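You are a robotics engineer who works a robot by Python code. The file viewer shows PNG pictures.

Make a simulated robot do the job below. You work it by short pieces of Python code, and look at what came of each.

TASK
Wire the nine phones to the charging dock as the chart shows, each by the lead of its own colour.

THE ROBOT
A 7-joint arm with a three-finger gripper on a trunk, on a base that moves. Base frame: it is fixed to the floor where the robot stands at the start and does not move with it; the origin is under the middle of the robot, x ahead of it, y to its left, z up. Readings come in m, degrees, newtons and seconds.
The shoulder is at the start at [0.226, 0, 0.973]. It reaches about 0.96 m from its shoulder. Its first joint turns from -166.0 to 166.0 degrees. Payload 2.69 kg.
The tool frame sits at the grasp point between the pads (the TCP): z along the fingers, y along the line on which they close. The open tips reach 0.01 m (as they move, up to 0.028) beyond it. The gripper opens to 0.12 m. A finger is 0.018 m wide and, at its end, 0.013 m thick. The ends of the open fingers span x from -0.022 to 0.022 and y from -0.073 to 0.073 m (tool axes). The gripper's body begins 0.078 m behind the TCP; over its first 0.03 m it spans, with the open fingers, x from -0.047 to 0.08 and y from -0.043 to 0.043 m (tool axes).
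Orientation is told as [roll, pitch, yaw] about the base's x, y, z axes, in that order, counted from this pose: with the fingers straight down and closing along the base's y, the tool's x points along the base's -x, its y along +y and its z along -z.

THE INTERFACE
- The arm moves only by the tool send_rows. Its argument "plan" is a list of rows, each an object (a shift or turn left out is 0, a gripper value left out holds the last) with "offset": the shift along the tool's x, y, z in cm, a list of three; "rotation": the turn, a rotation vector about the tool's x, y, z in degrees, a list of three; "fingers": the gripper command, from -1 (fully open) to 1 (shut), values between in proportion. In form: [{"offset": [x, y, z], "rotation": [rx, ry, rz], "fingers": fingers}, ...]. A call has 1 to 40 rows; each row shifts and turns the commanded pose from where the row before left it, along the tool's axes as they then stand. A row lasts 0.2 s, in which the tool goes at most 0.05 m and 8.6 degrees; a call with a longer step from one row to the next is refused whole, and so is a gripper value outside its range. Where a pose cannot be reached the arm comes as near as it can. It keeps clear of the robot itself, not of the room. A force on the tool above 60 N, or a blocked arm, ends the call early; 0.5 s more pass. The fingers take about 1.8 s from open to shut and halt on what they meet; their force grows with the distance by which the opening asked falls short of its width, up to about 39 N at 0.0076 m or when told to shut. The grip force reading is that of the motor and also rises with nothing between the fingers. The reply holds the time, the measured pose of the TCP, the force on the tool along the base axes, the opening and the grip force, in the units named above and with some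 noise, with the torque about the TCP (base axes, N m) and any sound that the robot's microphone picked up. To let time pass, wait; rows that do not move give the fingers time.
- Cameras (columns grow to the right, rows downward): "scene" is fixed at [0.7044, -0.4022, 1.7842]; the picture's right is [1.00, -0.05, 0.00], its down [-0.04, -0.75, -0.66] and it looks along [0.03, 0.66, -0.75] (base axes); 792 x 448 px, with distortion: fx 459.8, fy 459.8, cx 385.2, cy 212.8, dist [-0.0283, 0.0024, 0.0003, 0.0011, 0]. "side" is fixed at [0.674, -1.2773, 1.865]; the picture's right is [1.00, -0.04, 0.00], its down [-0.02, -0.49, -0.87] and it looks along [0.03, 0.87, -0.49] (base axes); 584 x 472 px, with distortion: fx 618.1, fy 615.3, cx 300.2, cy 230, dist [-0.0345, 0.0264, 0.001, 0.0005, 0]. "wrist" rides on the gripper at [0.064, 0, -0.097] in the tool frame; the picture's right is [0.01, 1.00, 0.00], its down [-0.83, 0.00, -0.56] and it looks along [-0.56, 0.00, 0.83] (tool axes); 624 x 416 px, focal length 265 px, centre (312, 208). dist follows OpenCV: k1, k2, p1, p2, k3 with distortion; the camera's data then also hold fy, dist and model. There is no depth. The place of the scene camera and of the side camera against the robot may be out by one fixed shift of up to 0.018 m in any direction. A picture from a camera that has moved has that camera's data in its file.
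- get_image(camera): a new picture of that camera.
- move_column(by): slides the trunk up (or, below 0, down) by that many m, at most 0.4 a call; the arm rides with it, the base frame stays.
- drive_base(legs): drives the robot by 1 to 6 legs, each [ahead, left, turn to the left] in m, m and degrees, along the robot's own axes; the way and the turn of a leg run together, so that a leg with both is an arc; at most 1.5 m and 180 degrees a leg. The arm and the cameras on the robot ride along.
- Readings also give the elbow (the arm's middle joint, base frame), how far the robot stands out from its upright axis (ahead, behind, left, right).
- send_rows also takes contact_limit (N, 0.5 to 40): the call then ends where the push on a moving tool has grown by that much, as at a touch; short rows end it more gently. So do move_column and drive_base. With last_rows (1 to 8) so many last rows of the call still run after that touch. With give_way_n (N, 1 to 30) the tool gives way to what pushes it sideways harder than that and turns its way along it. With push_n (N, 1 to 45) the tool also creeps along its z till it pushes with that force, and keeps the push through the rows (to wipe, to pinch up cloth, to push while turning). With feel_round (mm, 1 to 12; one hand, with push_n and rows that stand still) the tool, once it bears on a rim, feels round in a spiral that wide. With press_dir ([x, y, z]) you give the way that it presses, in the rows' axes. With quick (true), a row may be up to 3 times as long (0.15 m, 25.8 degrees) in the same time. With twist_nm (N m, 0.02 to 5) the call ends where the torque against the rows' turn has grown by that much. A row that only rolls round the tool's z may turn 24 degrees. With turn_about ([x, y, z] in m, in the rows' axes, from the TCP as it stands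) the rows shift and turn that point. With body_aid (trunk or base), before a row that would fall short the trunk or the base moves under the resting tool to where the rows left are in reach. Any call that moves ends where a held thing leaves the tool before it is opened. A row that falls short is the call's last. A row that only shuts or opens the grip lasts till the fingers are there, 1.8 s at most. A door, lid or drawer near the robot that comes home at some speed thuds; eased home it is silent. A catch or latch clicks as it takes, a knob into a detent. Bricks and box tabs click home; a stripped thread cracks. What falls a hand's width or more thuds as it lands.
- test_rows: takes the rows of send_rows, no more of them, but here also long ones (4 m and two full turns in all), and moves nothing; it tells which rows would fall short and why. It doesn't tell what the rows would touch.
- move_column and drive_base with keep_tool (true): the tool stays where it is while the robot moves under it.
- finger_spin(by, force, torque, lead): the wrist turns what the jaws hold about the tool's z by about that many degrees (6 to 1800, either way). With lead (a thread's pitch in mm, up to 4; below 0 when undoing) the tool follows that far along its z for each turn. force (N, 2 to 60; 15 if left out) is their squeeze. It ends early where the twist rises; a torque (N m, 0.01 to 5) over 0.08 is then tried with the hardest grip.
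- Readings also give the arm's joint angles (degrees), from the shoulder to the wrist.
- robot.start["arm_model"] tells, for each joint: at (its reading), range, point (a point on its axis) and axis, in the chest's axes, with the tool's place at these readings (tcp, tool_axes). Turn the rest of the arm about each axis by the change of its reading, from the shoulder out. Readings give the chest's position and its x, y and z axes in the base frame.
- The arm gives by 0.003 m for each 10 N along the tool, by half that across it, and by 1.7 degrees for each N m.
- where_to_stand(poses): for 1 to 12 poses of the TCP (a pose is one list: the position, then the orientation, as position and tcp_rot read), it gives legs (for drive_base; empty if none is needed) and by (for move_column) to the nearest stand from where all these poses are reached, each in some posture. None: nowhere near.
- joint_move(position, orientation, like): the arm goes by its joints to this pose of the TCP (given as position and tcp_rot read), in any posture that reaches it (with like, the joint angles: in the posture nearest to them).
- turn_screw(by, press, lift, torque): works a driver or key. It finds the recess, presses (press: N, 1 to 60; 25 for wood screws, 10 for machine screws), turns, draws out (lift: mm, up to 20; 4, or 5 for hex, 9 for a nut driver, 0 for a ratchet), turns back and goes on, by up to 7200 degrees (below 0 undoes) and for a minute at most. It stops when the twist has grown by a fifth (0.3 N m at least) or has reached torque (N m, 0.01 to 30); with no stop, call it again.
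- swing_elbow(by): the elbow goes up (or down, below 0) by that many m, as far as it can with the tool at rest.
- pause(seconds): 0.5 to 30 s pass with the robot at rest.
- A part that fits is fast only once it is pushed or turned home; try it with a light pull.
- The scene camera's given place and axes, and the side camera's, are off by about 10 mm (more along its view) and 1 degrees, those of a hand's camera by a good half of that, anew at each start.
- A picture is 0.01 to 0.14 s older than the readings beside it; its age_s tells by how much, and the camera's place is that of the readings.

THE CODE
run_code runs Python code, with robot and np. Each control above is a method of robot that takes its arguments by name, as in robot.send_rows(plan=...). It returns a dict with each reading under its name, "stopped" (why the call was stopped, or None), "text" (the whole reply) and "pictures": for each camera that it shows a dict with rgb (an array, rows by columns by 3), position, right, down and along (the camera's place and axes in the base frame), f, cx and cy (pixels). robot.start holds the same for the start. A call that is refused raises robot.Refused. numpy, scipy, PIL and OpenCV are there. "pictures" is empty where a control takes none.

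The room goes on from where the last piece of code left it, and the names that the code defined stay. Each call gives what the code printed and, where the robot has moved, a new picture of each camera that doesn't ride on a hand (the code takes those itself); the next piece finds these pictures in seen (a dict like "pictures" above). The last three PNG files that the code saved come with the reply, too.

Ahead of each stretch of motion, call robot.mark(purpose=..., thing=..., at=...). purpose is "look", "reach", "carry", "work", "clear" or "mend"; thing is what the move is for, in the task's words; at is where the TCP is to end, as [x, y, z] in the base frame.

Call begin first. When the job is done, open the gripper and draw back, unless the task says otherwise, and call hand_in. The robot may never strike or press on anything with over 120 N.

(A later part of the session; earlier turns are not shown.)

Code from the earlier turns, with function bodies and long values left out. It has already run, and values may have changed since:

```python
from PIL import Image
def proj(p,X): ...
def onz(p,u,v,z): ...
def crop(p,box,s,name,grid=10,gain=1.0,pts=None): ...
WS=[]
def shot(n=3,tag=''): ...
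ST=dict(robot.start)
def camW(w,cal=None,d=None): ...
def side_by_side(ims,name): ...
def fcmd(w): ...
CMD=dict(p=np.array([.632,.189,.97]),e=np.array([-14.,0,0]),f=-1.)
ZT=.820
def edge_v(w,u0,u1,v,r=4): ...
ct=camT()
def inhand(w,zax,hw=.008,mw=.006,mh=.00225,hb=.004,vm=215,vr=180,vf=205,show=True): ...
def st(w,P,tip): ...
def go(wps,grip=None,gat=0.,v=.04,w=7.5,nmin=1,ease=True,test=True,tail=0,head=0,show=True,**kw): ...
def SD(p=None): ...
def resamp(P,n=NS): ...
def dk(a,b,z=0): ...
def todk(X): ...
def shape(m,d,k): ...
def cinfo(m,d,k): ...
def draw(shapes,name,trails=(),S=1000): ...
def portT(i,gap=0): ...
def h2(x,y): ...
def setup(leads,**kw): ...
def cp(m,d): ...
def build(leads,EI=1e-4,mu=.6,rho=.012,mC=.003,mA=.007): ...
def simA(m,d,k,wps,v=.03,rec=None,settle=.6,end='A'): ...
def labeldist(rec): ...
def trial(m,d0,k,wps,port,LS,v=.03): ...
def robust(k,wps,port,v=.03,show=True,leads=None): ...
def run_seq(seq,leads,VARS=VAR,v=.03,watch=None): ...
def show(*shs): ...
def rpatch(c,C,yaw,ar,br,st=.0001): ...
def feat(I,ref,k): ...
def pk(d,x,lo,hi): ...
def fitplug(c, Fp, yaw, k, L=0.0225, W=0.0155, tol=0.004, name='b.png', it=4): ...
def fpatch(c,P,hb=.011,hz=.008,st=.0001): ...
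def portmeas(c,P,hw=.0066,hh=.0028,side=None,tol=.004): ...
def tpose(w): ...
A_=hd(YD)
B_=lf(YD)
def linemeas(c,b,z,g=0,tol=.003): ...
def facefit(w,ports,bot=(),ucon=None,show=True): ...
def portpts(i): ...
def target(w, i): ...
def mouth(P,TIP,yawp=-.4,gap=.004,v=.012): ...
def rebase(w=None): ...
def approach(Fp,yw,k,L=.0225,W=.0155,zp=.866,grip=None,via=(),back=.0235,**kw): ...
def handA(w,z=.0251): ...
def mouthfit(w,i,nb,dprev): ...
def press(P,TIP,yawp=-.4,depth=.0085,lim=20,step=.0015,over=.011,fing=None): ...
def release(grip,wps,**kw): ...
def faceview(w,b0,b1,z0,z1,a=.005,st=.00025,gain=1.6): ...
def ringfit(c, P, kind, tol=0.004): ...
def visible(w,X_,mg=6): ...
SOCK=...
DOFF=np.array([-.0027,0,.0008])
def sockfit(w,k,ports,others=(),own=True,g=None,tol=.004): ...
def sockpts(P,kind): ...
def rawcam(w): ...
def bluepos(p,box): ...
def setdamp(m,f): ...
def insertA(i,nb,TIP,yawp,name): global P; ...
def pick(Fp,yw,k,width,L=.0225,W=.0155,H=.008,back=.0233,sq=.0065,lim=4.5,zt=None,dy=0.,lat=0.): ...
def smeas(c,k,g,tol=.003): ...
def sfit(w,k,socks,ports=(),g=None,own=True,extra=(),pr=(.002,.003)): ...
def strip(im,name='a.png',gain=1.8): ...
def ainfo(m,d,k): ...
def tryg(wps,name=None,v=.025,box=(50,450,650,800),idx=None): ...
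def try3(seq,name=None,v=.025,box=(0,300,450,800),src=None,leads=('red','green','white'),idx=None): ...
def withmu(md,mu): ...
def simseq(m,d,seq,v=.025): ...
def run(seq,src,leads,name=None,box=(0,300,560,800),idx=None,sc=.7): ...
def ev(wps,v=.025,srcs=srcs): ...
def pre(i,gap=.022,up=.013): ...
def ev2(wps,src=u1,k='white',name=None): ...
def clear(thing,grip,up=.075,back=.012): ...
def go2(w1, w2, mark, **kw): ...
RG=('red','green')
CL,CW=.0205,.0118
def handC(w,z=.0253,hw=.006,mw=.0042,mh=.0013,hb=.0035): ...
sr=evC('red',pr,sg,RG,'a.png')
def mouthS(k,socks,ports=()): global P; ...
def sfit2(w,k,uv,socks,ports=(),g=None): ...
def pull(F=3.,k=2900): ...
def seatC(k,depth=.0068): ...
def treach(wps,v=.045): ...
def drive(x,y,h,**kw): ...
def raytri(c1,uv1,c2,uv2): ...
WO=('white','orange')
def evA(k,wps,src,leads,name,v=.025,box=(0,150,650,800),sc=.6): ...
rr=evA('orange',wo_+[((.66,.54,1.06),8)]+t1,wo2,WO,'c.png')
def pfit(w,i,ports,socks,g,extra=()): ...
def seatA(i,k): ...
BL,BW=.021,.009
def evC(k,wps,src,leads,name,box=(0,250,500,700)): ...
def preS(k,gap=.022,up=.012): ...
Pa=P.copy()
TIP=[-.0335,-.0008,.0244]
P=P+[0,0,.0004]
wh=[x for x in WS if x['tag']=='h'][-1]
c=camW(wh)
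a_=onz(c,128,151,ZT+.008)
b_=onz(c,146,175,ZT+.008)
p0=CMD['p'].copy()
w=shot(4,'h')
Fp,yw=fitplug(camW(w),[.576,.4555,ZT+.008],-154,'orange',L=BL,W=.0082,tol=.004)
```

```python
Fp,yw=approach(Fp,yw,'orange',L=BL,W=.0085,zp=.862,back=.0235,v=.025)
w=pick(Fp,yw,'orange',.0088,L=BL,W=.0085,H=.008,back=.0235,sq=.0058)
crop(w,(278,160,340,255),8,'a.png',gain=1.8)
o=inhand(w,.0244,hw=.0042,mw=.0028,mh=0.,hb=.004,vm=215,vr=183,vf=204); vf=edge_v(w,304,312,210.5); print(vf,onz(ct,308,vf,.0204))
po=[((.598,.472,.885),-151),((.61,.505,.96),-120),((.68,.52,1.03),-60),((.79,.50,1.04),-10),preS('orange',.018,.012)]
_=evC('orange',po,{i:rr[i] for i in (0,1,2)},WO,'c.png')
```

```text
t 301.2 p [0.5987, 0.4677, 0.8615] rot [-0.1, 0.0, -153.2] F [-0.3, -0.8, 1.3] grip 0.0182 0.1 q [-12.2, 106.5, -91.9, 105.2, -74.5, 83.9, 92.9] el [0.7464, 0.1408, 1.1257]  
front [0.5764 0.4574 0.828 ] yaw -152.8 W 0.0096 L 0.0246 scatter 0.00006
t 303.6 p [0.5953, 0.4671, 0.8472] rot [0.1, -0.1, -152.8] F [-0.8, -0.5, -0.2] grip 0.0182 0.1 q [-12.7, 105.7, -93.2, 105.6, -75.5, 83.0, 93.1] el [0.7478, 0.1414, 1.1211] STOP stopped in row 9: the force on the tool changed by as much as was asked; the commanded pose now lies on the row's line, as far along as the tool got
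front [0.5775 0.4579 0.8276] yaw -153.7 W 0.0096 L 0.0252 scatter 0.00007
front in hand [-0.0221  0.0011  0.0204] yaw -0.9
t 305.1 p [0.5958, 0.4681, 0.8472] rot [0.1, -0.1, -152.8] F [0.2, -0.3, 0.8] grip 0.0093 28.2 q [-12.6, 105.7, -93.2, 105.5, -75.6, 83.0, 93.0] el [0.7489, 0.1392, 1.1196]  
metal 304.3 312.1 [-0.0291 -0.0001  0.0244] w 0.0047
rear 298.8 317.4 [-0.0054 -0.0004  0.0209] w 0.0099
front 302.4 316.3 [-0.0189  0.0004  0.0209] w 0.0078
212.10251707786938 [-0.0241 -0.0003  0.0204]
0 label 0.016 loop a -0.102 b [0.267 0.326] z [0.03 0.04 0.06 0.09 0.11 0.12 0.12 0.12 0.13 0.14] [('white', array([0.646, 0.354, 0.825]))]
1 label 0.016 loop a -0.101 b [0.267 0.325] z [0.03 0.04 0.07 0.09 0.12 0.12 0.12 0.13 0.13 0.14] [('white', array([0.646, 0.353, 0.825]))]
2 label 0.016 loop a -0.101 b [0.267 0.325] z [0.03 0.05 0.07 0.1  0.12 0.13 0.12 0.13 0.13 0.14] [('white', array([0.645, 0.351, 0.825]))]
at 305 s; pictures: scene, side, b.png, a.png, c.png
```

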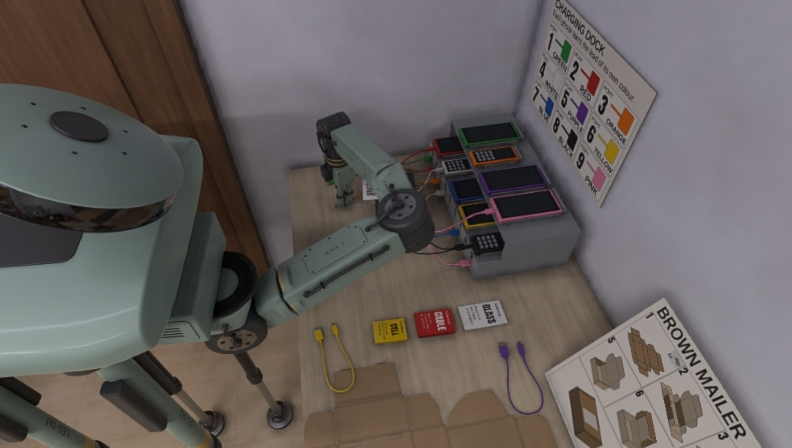

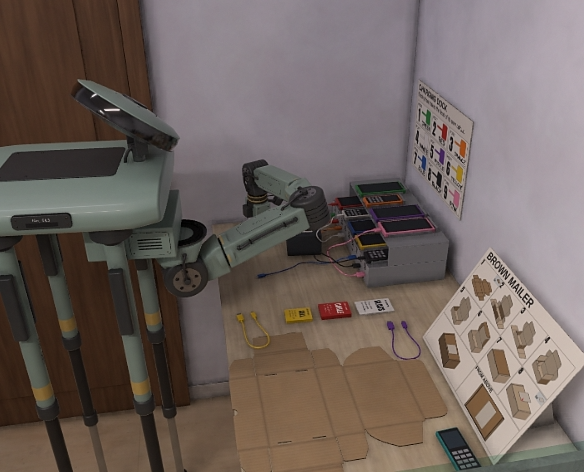

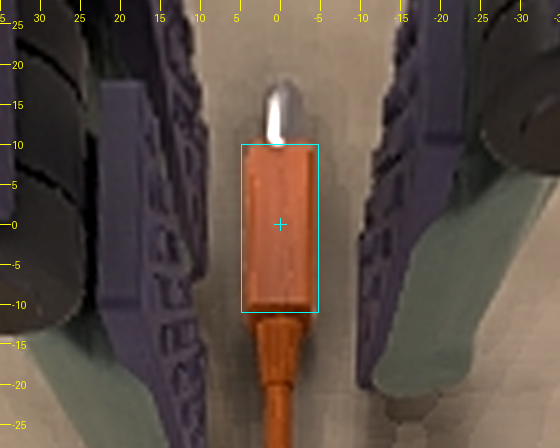

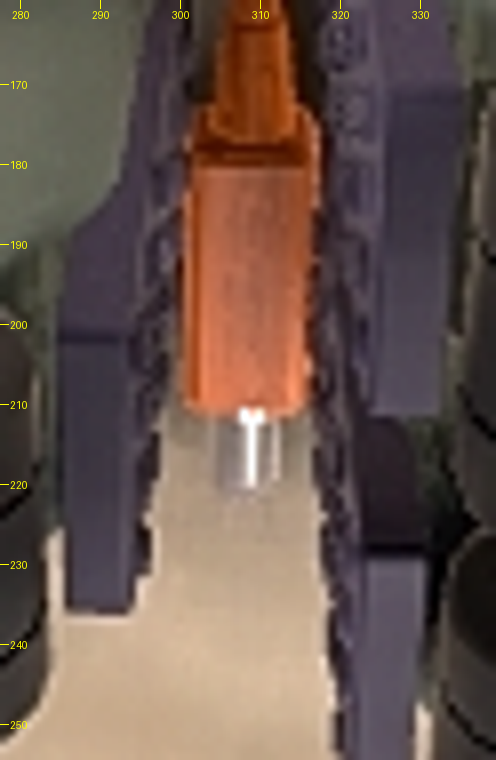

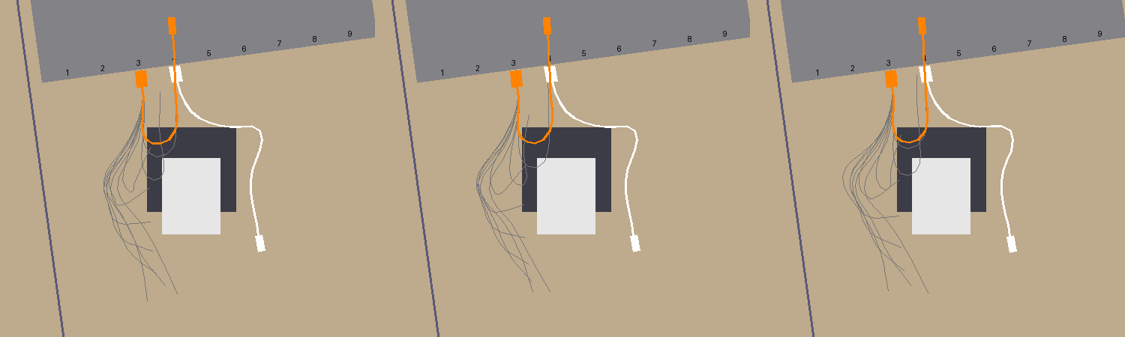

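```python
TIP=[-.032,-.0002,.0244+w['lift']]; yawp=-.3
rebase(); pS=preS('orange',.02,.012)
robot.mark(purpose='carry',thing='orange lead small plug to the orange phone',at=[float(x) for x in pS[0]])
r=go([((.597,.473,.885),-151),((.608,.503,.96),-120),((.68,.515,1.03),-60),((.79,.497,1.04),-10),pS],v=.03)
w=shot(4,'preS'); crop(w,(0,0,624,330),2,'a.png',grid=50,gain=1.5,pts=[proj(camW(w),dk(*SOCK[k])+DOFF+B_*.002) for k in SOCK])
crop(SD(),(190,130,420,320),5,'c.png',gain=1.3,grid=20)
```

```text
t 311.0 p [0.8908, 0.4658, 0.9957] rot [0.0, -0.1, 7.6] F [-0.6, 0.1, 0.2] grip 0.0093 28.3 q [-15.5, 104.7, -79.4, 49.0, -85.5, 107.4, -117.7] el [0.7426, 0.1572, 1.1225]
at 311 s; pictures: scene, side, a.png, c.png
```

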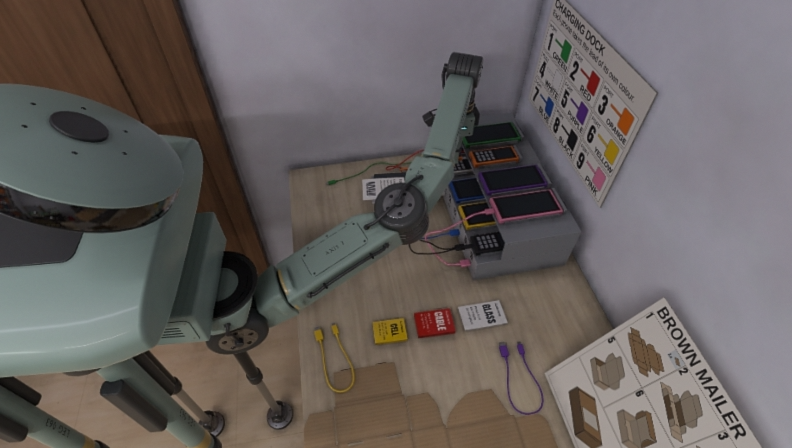

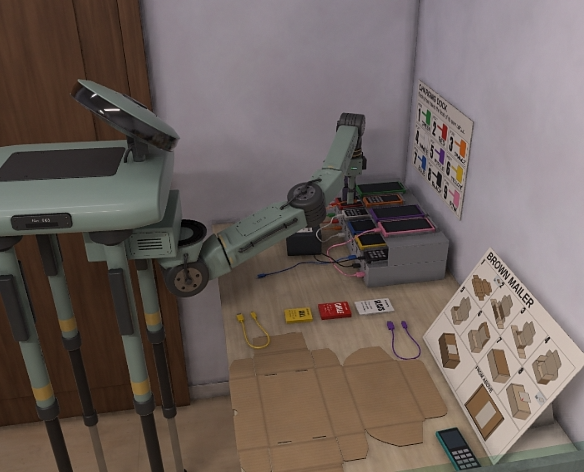

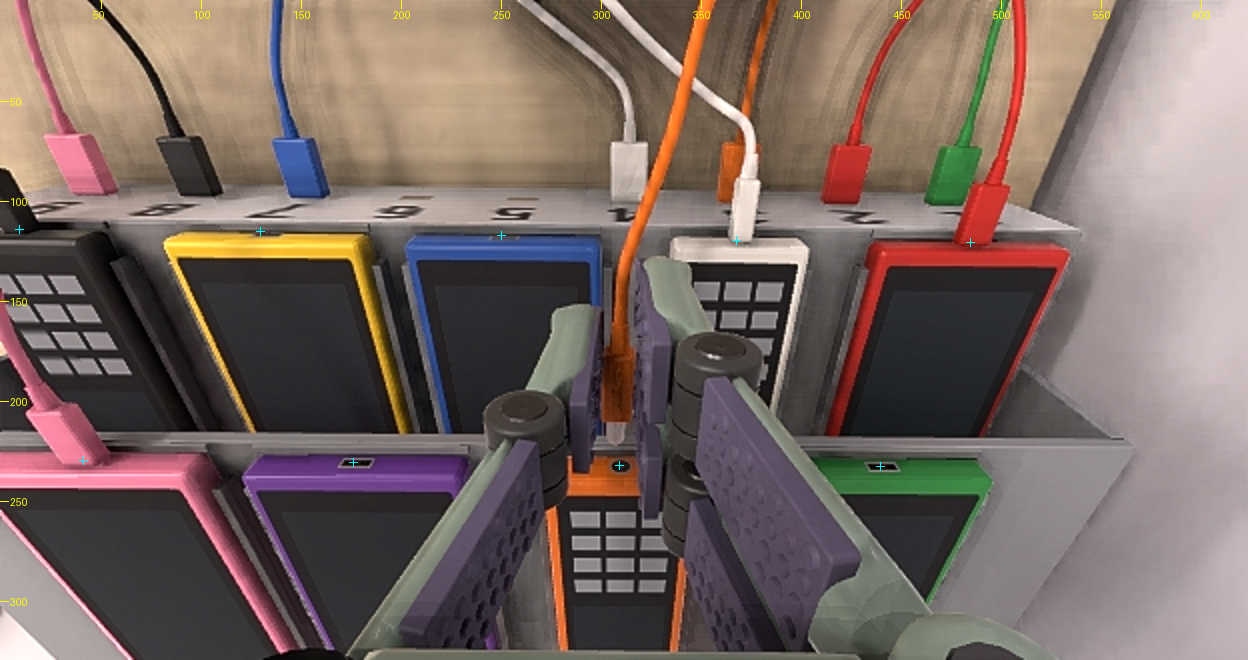

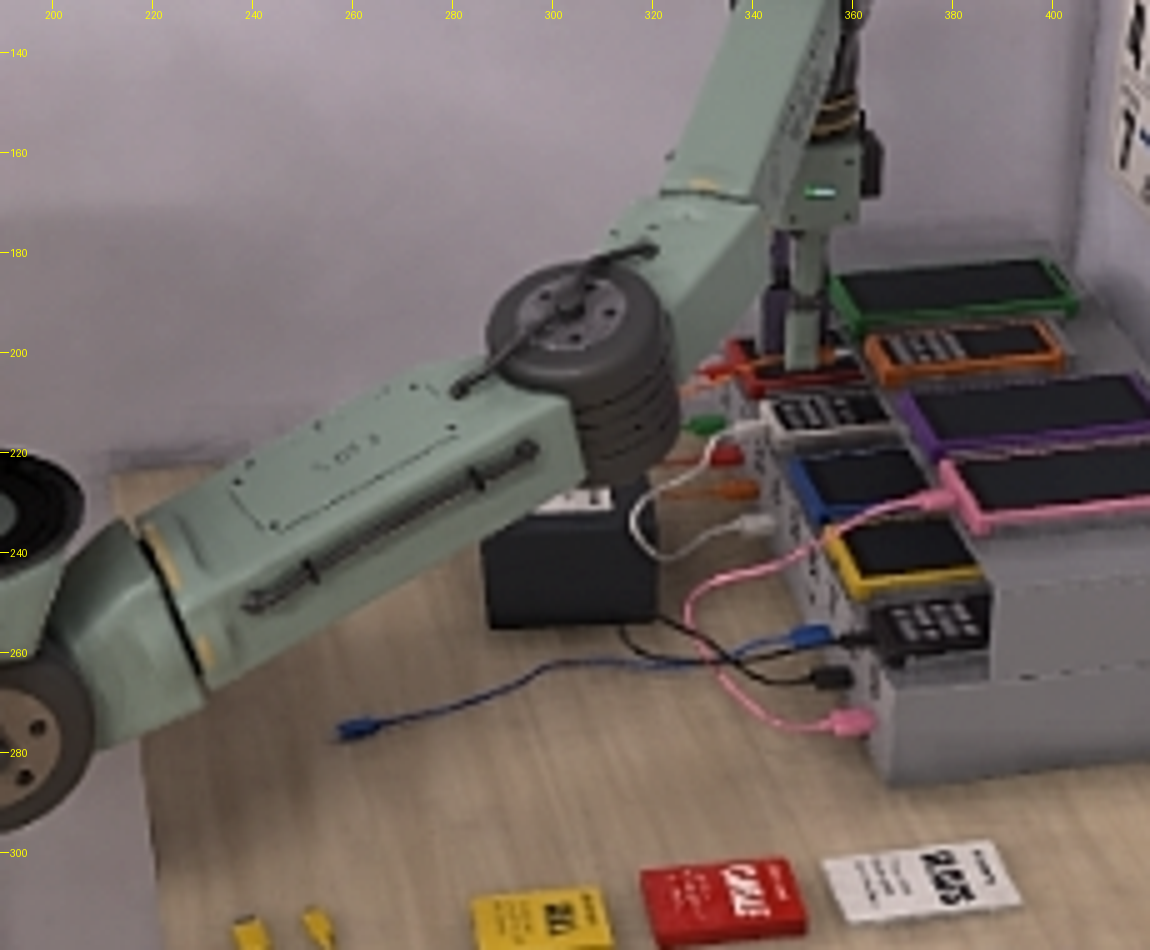

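```python
P=sfit(w,'orange',['purple','green'],g=DOFF+B_*.0025); print(st(w,P,TIP))
w=mouthS('orange',['purple','green'])
```

```text
purple [177.8 231. ] (np.float64(0.009), np.float64(0.0029))
green [440.7 233. ] (np.float64(0.009), np.float64(0.0029))
orange [309.9 232.7] 33.086227
d [ 0.0026 -0.0026 -0.0006 -0.0014 -0.0002 -0.0016] res [-0.7 -0.1 -0.7  0.1  0.9 -0. ] sock [0.062  0.2685] 0.13961696403992996
(array([-20.22,  -1.38,  11.08]), array([7.77, 0.01, 0.2 ]))
t 311.8 p [0.9059, 0.469, 0.9869] rot [0.1, 0.0, 8.2] F [-0.5, 0.7, 0.1] grip 0.0093 28.1 q [-17.2, 104.1, -80.5, 44.3, -86.6, 106.6, -121.6] el [0.7377, 0.1666, 1.1173]  
tip-port (array([-3.65, -1.19,  2.19]), array([ 8.14, -0.06,  0.07]))
purple [163.3 221. ] (np.float64(0.009), np.float64(0.0028))
green [452.7 225. ] (np.float64(0.009), np.float64(0.0028))
orange [309.2 224. ] 24.803389
d [ 0.0011 -0.0024 -0.0014 -0.0004  0.0001 -0.0014] res [-0.4  0.1 -0.3  0.4  0.4 -0.4] sock [0.062  0.2685] 0.1397025286275303
[ 0.0015 -0.0002  0.0009] (array([-5.11, -0.83,  1.27]), array([ 8.14, -0.06,  0.07]))
at 312 s; pictures: scene, side, a.png
```

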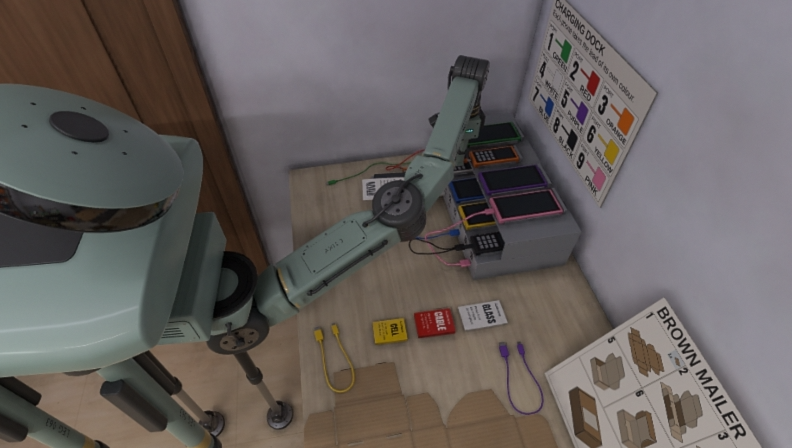

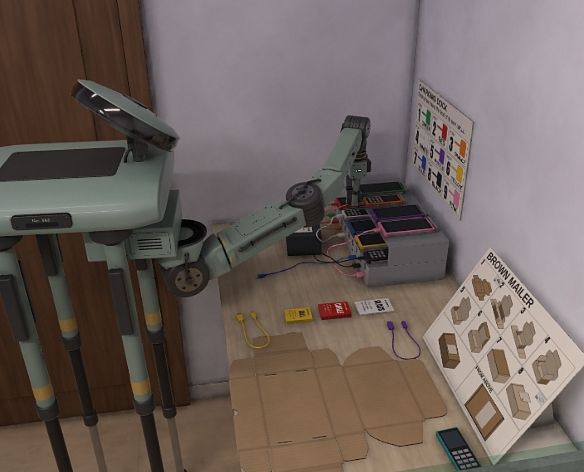

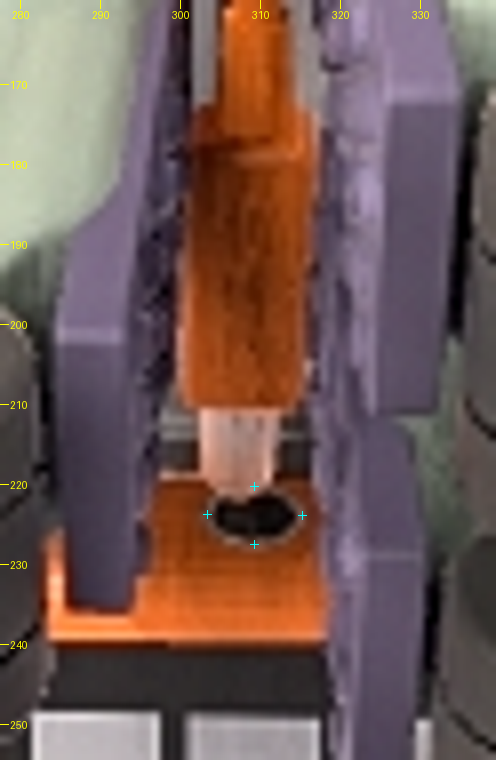

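```python
TIP[1]=-.0006; yawp=-.8; P=P+[0,0,.0002]
r=seatC('orange',depth=.0085)
```

```text
t 315.0 p [0.9194, 0.4718, 0.9867] rot [-0.5, 0.6, 8.6] F [-3.8, -2.0, 1.9] grip 0.0093 27.4 q [-21.5, 104.5, -82.1, 35.0, -87.8, 107.1, -127.4] el [0.7245, 0.1895, 1.1207] STOP stopped in row 13: the force on the tool changed by as much as was asked; the commanded pose now lies on the row's line, as far along as the tool got
['heard: snap'] [-0.05, 0.03, -0.02]
tip-port (array([ 6.18,  1.64, -0.41]), array([ 8.64,  0.54, -0.44]))
t 316.3 p [0.9191, 0.4718, 0.9864] rot [-0.1, -0.1, 8.6] F [0.5, -0.3, 0.4] grip 0.0093 28.2 q [-20.3, 104.4, -81.7, 37.5, -87.7, 106.4, -126.1] el [0.7287, 0.1839, 1.119]  
t 317.2 p [0.9171, 0.4706, 0.9859] rot [0.0, -0.3, 8.5] F [4.6, 1.7, 0.3] grip 0.0093 27.9 q [-19.7, 104.4, -81.6, 38.8, -87.6, 106.2, -125.3] el [0.7291, 0.181, 1.1185]  
pull 4.5
(array([ 6.25, -0.83, -0.12]), array([ 8.59, -0.36, -0.17]))
at 317 s; pictures: scene, side, a.png
```

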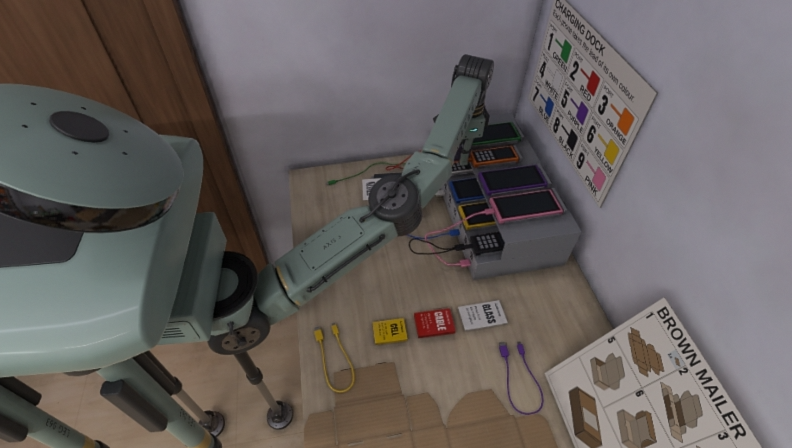

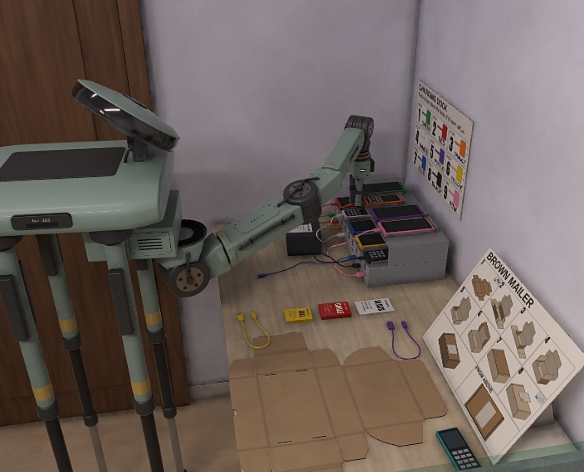

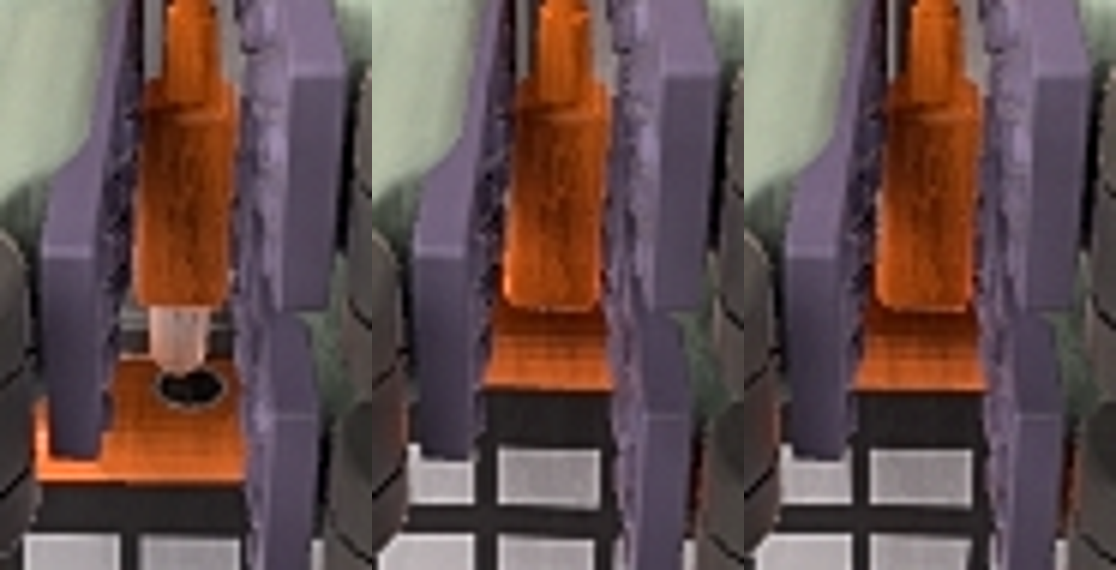

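```python
p0=CMD['p'].copy()
robot.mark(purpose='clear',thing='orange lead',at=[float(x) for x in p0+[-.04,-.018,.06]])
r=go([(p0+[0,0,.02]-A_*.001,None),(p0+[0,0,.045]-A_*.014,None),(p0+[-.04,-.018,.06],5)],grip=fcmd(.021),head=1)
robot.mark(purpose='reach',thing='green lead small plug',at=[.571,.554,.848])
r=drive(.135,.16,0.); print(ST['stands out'])
r=go([((.76,.53,1.035),-35),((.67,.512,1.01),-90),((.59,.535,.965),-142),((.571,.553,.915),-161)])
if r:
    w=shot(4,'h'); crop(w,(0,0,624,330),2,'a.png',grid=50,gain=1.5); print(ST['stands out'])
    Fp,yw=fitplug(camW(w),[.549,.546,ZT+.0065],-161,'green',L=CL,W=CW,tol=.005)
```

```text
t 319.3 p [0.8776, 0.4537, 1.0446] rot [0.0, -0.1, 5.0] F [0.1, -0.5, 0.6] grip 0.0212 0.1 q [-14.6, 108.6, -77.6, 49.9, -83.1, 111.0, -113.9] el [0.7347, 0.1479, 1.1466]  
t 321.3 p [0.84, 0.5736, 1.0449] rot [0.1, 0.2, 1.7] F [-0.2, 0.8, -0.7] grip 0.0212 0.0 q [-14.8, 108.6, -77.7, 49.4, -83.0, 111.2, -114.1] el [0.6781, 0.2768, 1.1486]  
[-0.058921061103096486, 0.16152892138988517, -3.2] [0.1356, 0.1568, 0.0] []
[0.753, 0.306, 0.462, 0.306]
t 326.6 p [0.5685, 0.554, 0.916] rot [0.1, 0.2, -161.2] F [-0.6, 0.5, -0.5] grip 0.0212 0.1 q [-4.0, 108.8, -83.4, 110.9, -70.2, 89.4, 97.2] el [0.6965, 0.2172, 1.1433]  
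[0.636, 0.306, 0.446, 0.306]
front [0.5504 0.5466 0.8265] yaw -161.1 W 0.0117 L 0.0219 scatter 0.00005
at 327 s; pictures: scene, side, a.png, b.png
```

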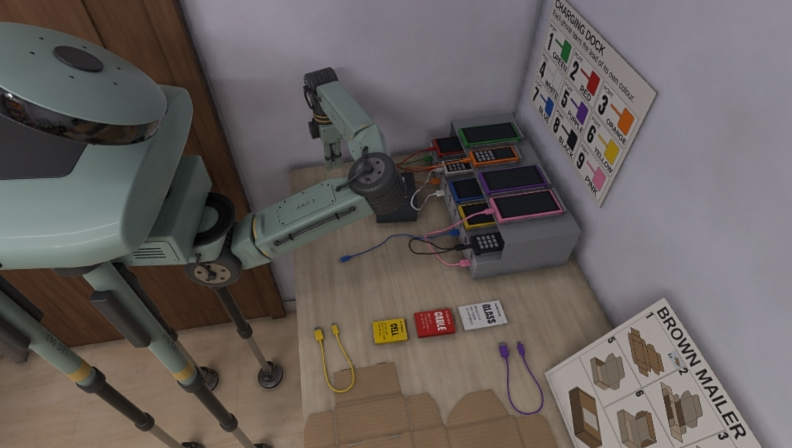

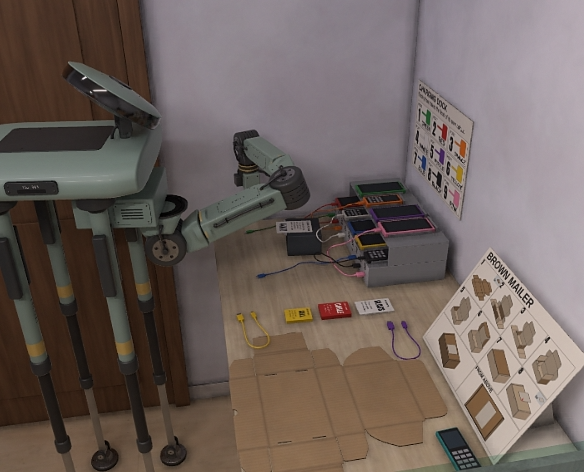

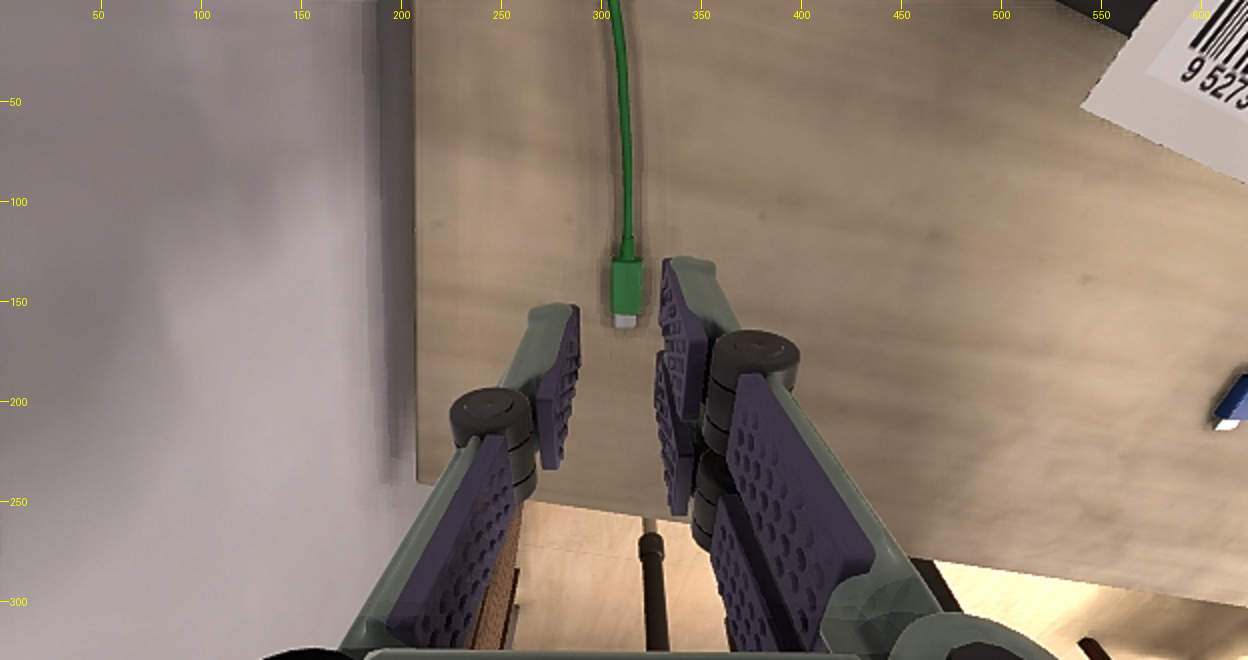

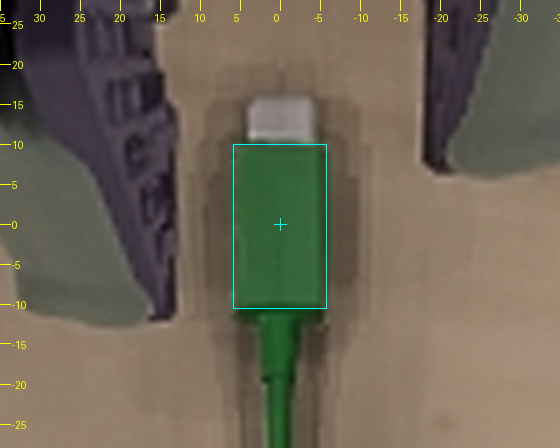

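```python
Fp,yw=approach(Fp,yw,'green',L=CL,W=CW,zp=.862,back=.0235,v=.025)
w=pick(Fp,yw,'green',.0118,L=CL,W=CW,H=.0065,back=.0235,sq=.007)
crop(w,(278,160,340,255),8,'a.png',gain=1.8); handC(w,.0253+w['lift'])
pg=[((.573,.55,.885),-158),((.60,.53,.96),-125),((.68,.518,1.03),-62),((.79,.545,1.04),-8),preS('green',.02,.012)]
_=evC('green',pg,sr,RG,'c.png')
```

```text
t 327.6 p [0.5751, 0.5533, 0.864] rot [0.2, 0.1, -161.1] F [0.6, 0.6, -1.4] grip 0.0212 0.0 q [-4.0, 105.5, -88.9, 112.7, -75.3, 85.3, 97.4] el [0.7057, 0.2172, 1.1202]  
front [0.55   0.5468 0.8265] yaw -161.6 W 0.0118 L 0.0233 scatter 0.00004
t 329.7 p [0.5745, 0.5523, 0.8476] rot [-0.3, 0.3, -161.6] F [-0.1, -0.1, 0.6] grip 0.0212 0.1 q [-3.6, 104.6, -90.4, 114.0, -77.1, 83.5, 98.6] el [0.7079, 0.2166, 1.1145] STOP stopped in row 8: the force on the tool changed by as much as was asked; the commanded pose now lies on the row's line, as far along as the tool got
front [0.5514 0.5464 0.8252] yaw -161.2 W 0.0118 L 0.0234 scatter 0.00004
front in hand [-0.0234 -0.0012  0.0218] yaw 0.4
t 330.9 p [0.5741, 0.5523, 0.8476] rot [-0.3, 0.3, -161.6] F [0.1, -0.2, -0.3] grip 0.0119 32.4 q [-3.6, 104.6, -90.4, 114.1, -77.1, 83.5, 98.7] el [0.7079, 0.2166, 1.1145]  
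metal 301.4 315.5 [-0.0273  0.      0.024 ] w 0.0083
rear 296.7 322.2 [-0.005   0.0003  0.0223] w 0.0138
front 298.1 316.9 [-0.0198 -0.0006  0.0223] w 0.0107
front v 209.5 x -0.0233 yaw -3.5
1 label 0.048 loop a -0.103 b [0.335 0.415] z [0.03 0.04 0.06 0.08 0.1  0.11 0.11 0.12 0.13 0.14] [('red', array([0.859, 0.597, 0.896]))]
0 label 0.05 loop a -0.104 b [0.336 0.416] z [0.03 0.04 0.06 0.08 0.1  0.11 0.11 0.12 0.13 0.14] [('red', array([0.858, 0.597, 0.896]))]
at 331 s; pictures: scene, side, b.png, a.png, c.png
```

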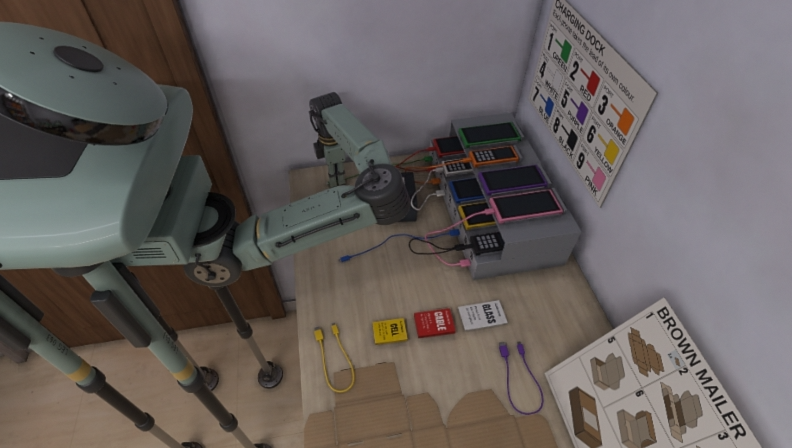

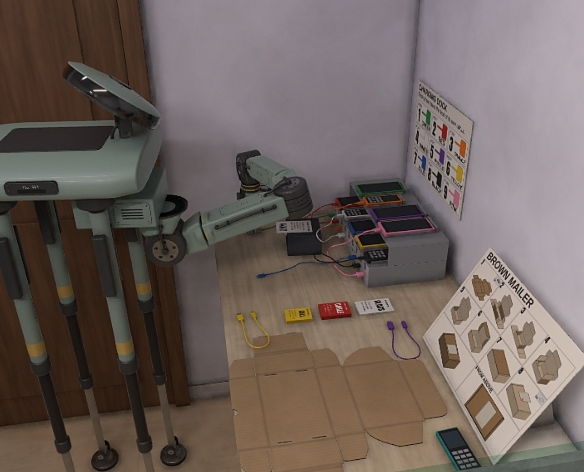

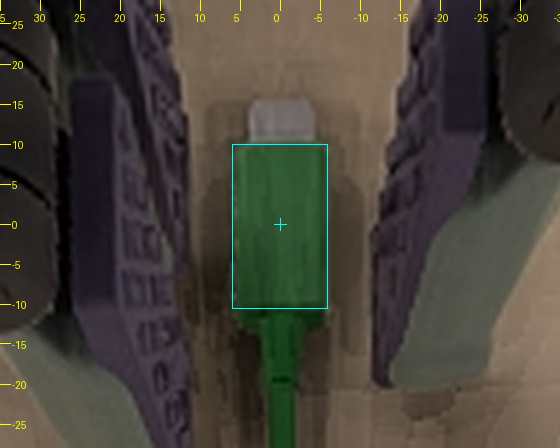

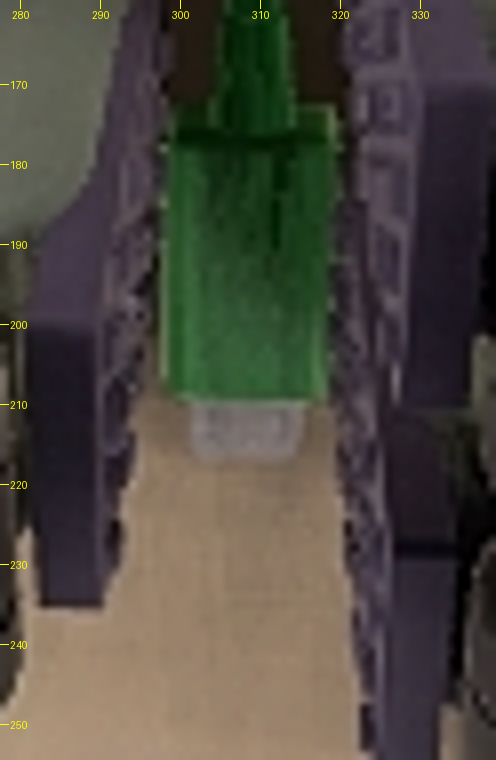

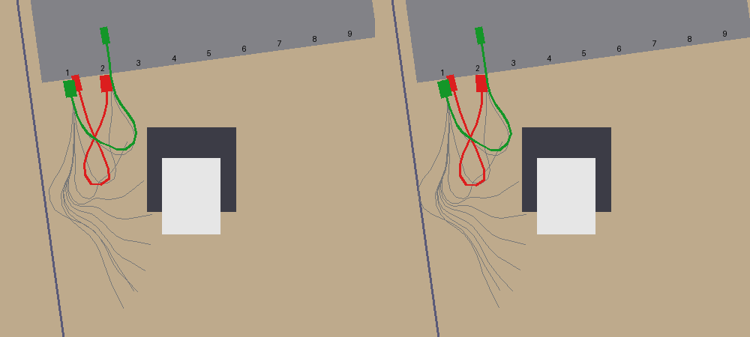

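```python
TIP=[-.030,-.0001,.0253+w['lift']]; yawp=-.2
rebase(); pS=preS('green',.02,.012)
robot.mark(purpose='carry',thing='green lead small plug to the green phone',at=[float(x) for x in pS[0]])
r=go([((.574,.549,.885),-158),((.60,.524,.96),-125),((.68,.514,1.03),-62),((.79,.543,1.04),-8),pS],v=.03)
w=shot(4,'preS'); crop(w,(0,0,624,330),2,'b.png',grid=50,gain=1.5,pts=[proj(camW(w),dk(*SOCK[k])+DOFF+B_*.002) for k in SOCK])
P=sfit(w,'green',['purple'],g=DOFF+B_*.0025); print(st(w,P,TIP))
```

```text
t 336.8 p [0.8768, 0.5562, 0.9968] rot [-0.2, 0.4, 7.7] F [0.1, 0.5, -1.1] grip 0.0124 32.1 q [-12.2, 106.0, -82.5, 48.6, -82.4, 106.3, -124.7] el [0.6913, 0.2637, 1.1271]  
purple [ 44.9 232. ] (np.float64(0.0085), np.float64(0.0029))
green [309.3 235. ] (np.float64(0.0092), np.float64(0.003))
d [ 0.0023 -0.0031 -0.0009  0.0003  0.0001 -0.0008] res [-0.  -0.1 -0.   0.1] sock [0.0616 0.358 ] 0.13938922350950633
(array([-24.2 ,  -0.9 ,  10.65]), array([ 7.82,  0.23, -0.11]))
at 337 s; pictures: scene, side, b.png
```

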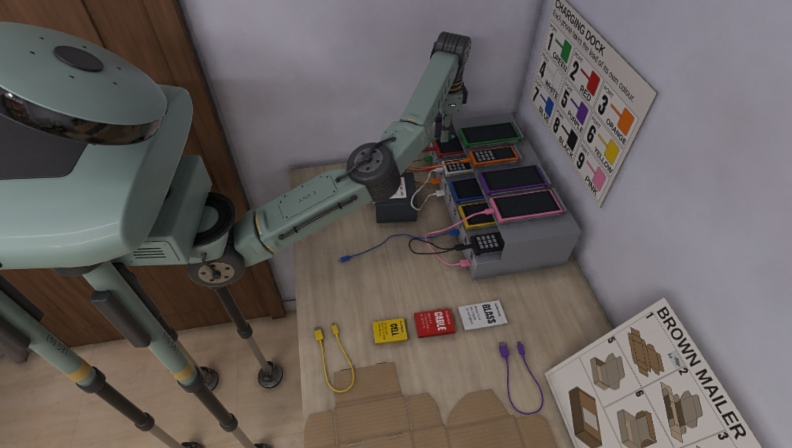

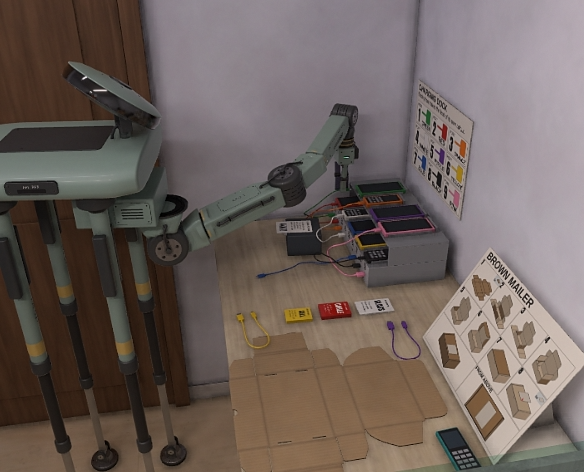

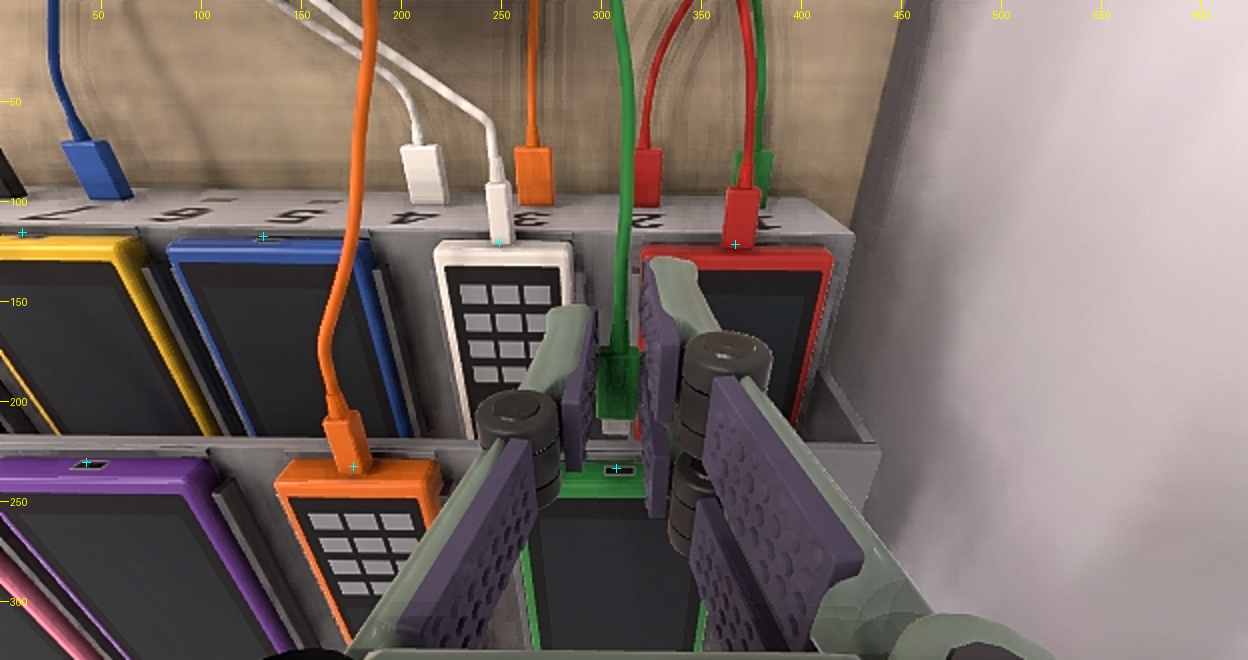

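```python
wprev=w
w=mouthS('green',['purple'])
side_by_side([Image.fromarray(np.clip(x['rgb'][160:245,285:335]*2.2,0,255).astype(np.uint8)).resize((450,765),Image.BICUBIC) for x in (WS[-3],wprev,w)],'b.png')
```

```text
t 337.6 p [0.8974, 0.5584, 0.9855] rot [0.0, 0.1, 7.6] F [0.7, -0.3, -0.4] grip 0.0124 31.6 q [-15.3, 105.3, -84.2, 41.2, -84.1, 105.4, -129.4] el [0.6865, 0.2832, 1.1212]  
tip-port (array([-3.81, -0.75, -0.19]), array([ 7.68,  0.07, -0.16]))
purple [ 12.2 216.2] (np.float64(0.009), np.float64(0.003))
green [309.6 219. ] (np.float64(0.0096), np.float64(0.003))
d [ 0.003  -0.0032 -0.0002  0.001   0.     -0.0014] res [-0.  -0.3  0.   0.2] sock [0.0616 0.358 ] 0.1393524345224446
[-0.0007 -0.     -0.0007] (array([-3.09, -0.84,  0.55]), array([ 7.68,  0.07, -0.16]))
at 338 s; pictures: scene, side, a.png, b.png
```

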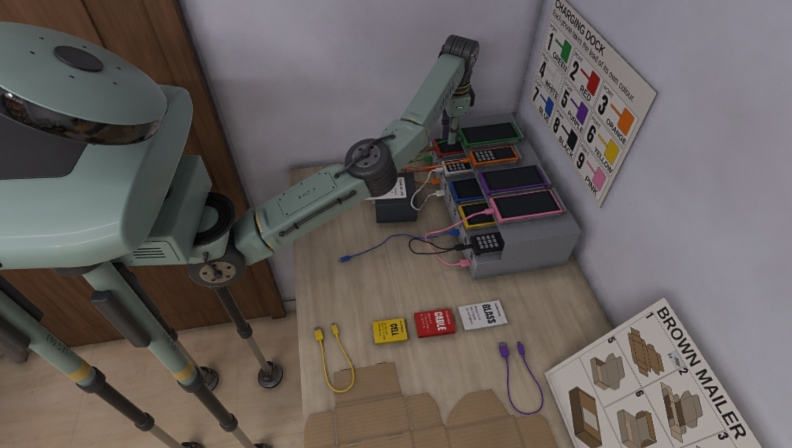

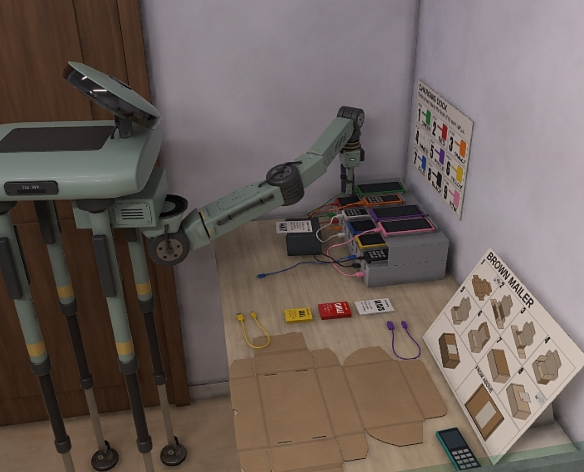

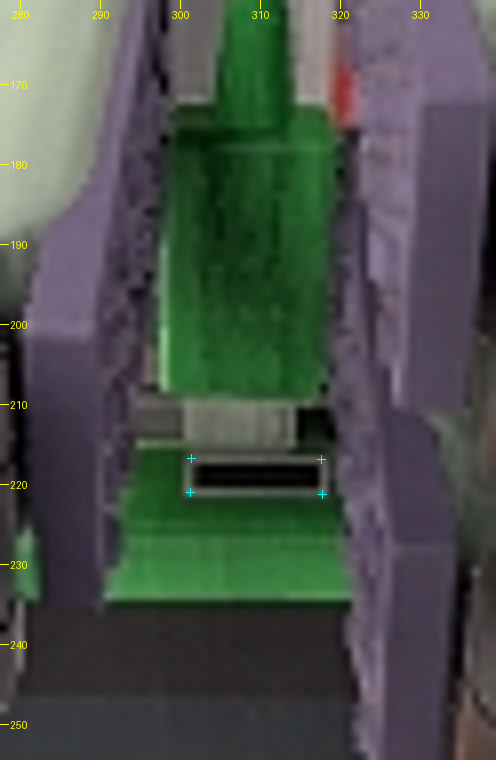

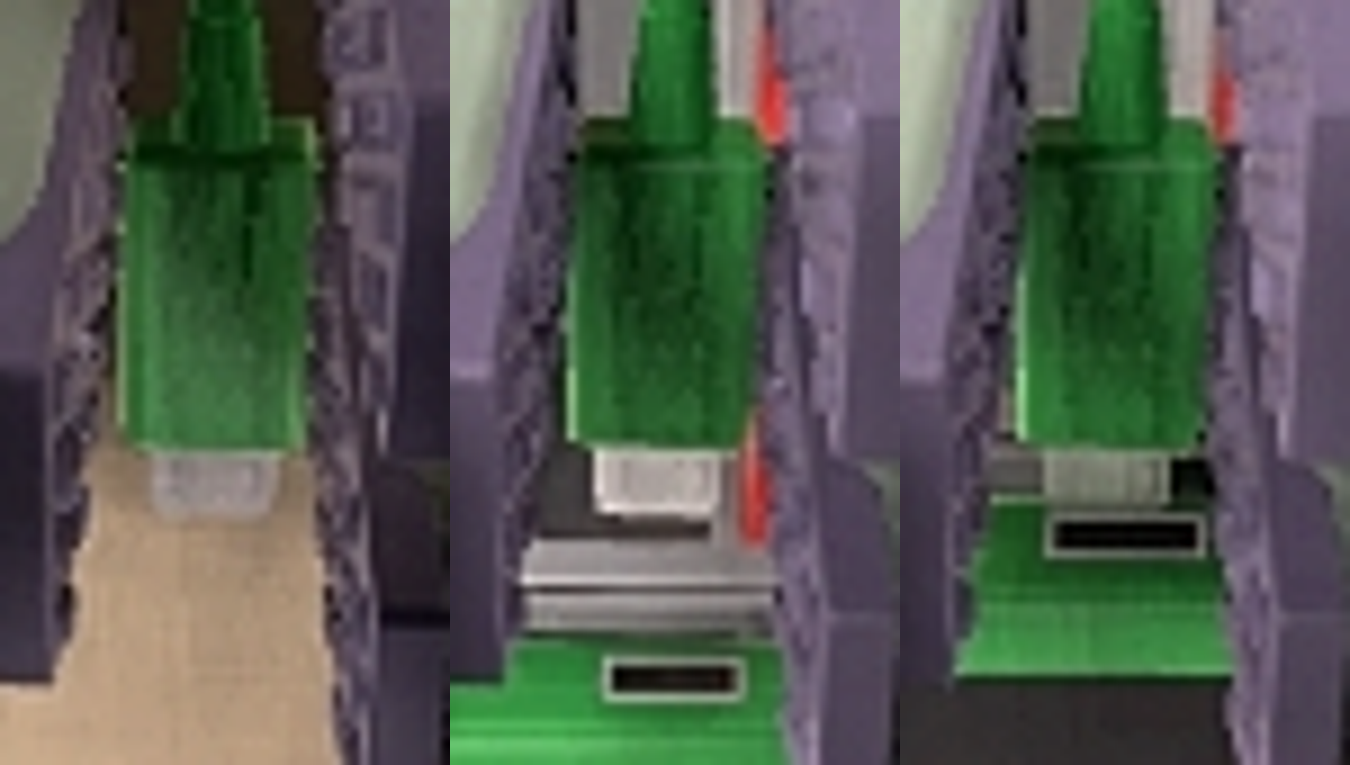

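```python
TIP[1]=-.0005; yawp=-1.1; P=P+[0,0,.0004]
r=seatC('green')
```

```text
t 340.4 p [0.9066, 0.5604, 0.9879] rot [0.3, 0.6, 9.5] F [-4.0, 1.2, 0.4] grip 0.0124 32.0 q [-18.2, 105.4, -84.8, 34.6, -84.7, 105.8, -135.2] el [0.6802, 0.3009, 1.1224] STOP stopped in row 12: the force on the tool changed by as much as was asked; the commanded pose now lies on the row's line, as far along as the tool got
['heard: snap'] [0.02, 0.08, 0.04]
tip-port (array([6.79, 0.63, 0.82]), array([9.61, 0.63, 0.21]))
t 341.7 p [0.9051, 0.5598, 0.9864] rot [0.3, -0.1, 9.3] F [1.5, 2.9, -0.3] grip 0.0124 32.0 q [-16.7, 105.4, -84.5, 37.5, -84.6, 105.1, -133.6] el [0.6818, 0.2896, 1.1231]  
t 342.4 p [0.9049, 0.5597, 0.9863] rot [0.4, -0.3, 9.3] F [2.2, 4.2, -0.4] grip 0.0124 32.3 q [-16.4, 105.4, -84.4, 38.2, -84.6, 105.0, -133.2] el [0.6823, 0.2888, 1.1235]  
pull 2.1
(array([ 5.7 , -1.06,  0.4 ]), array([ 9.39, -0.15,  0.38]))
at 342 s; pictures: scene, side, a.png
```

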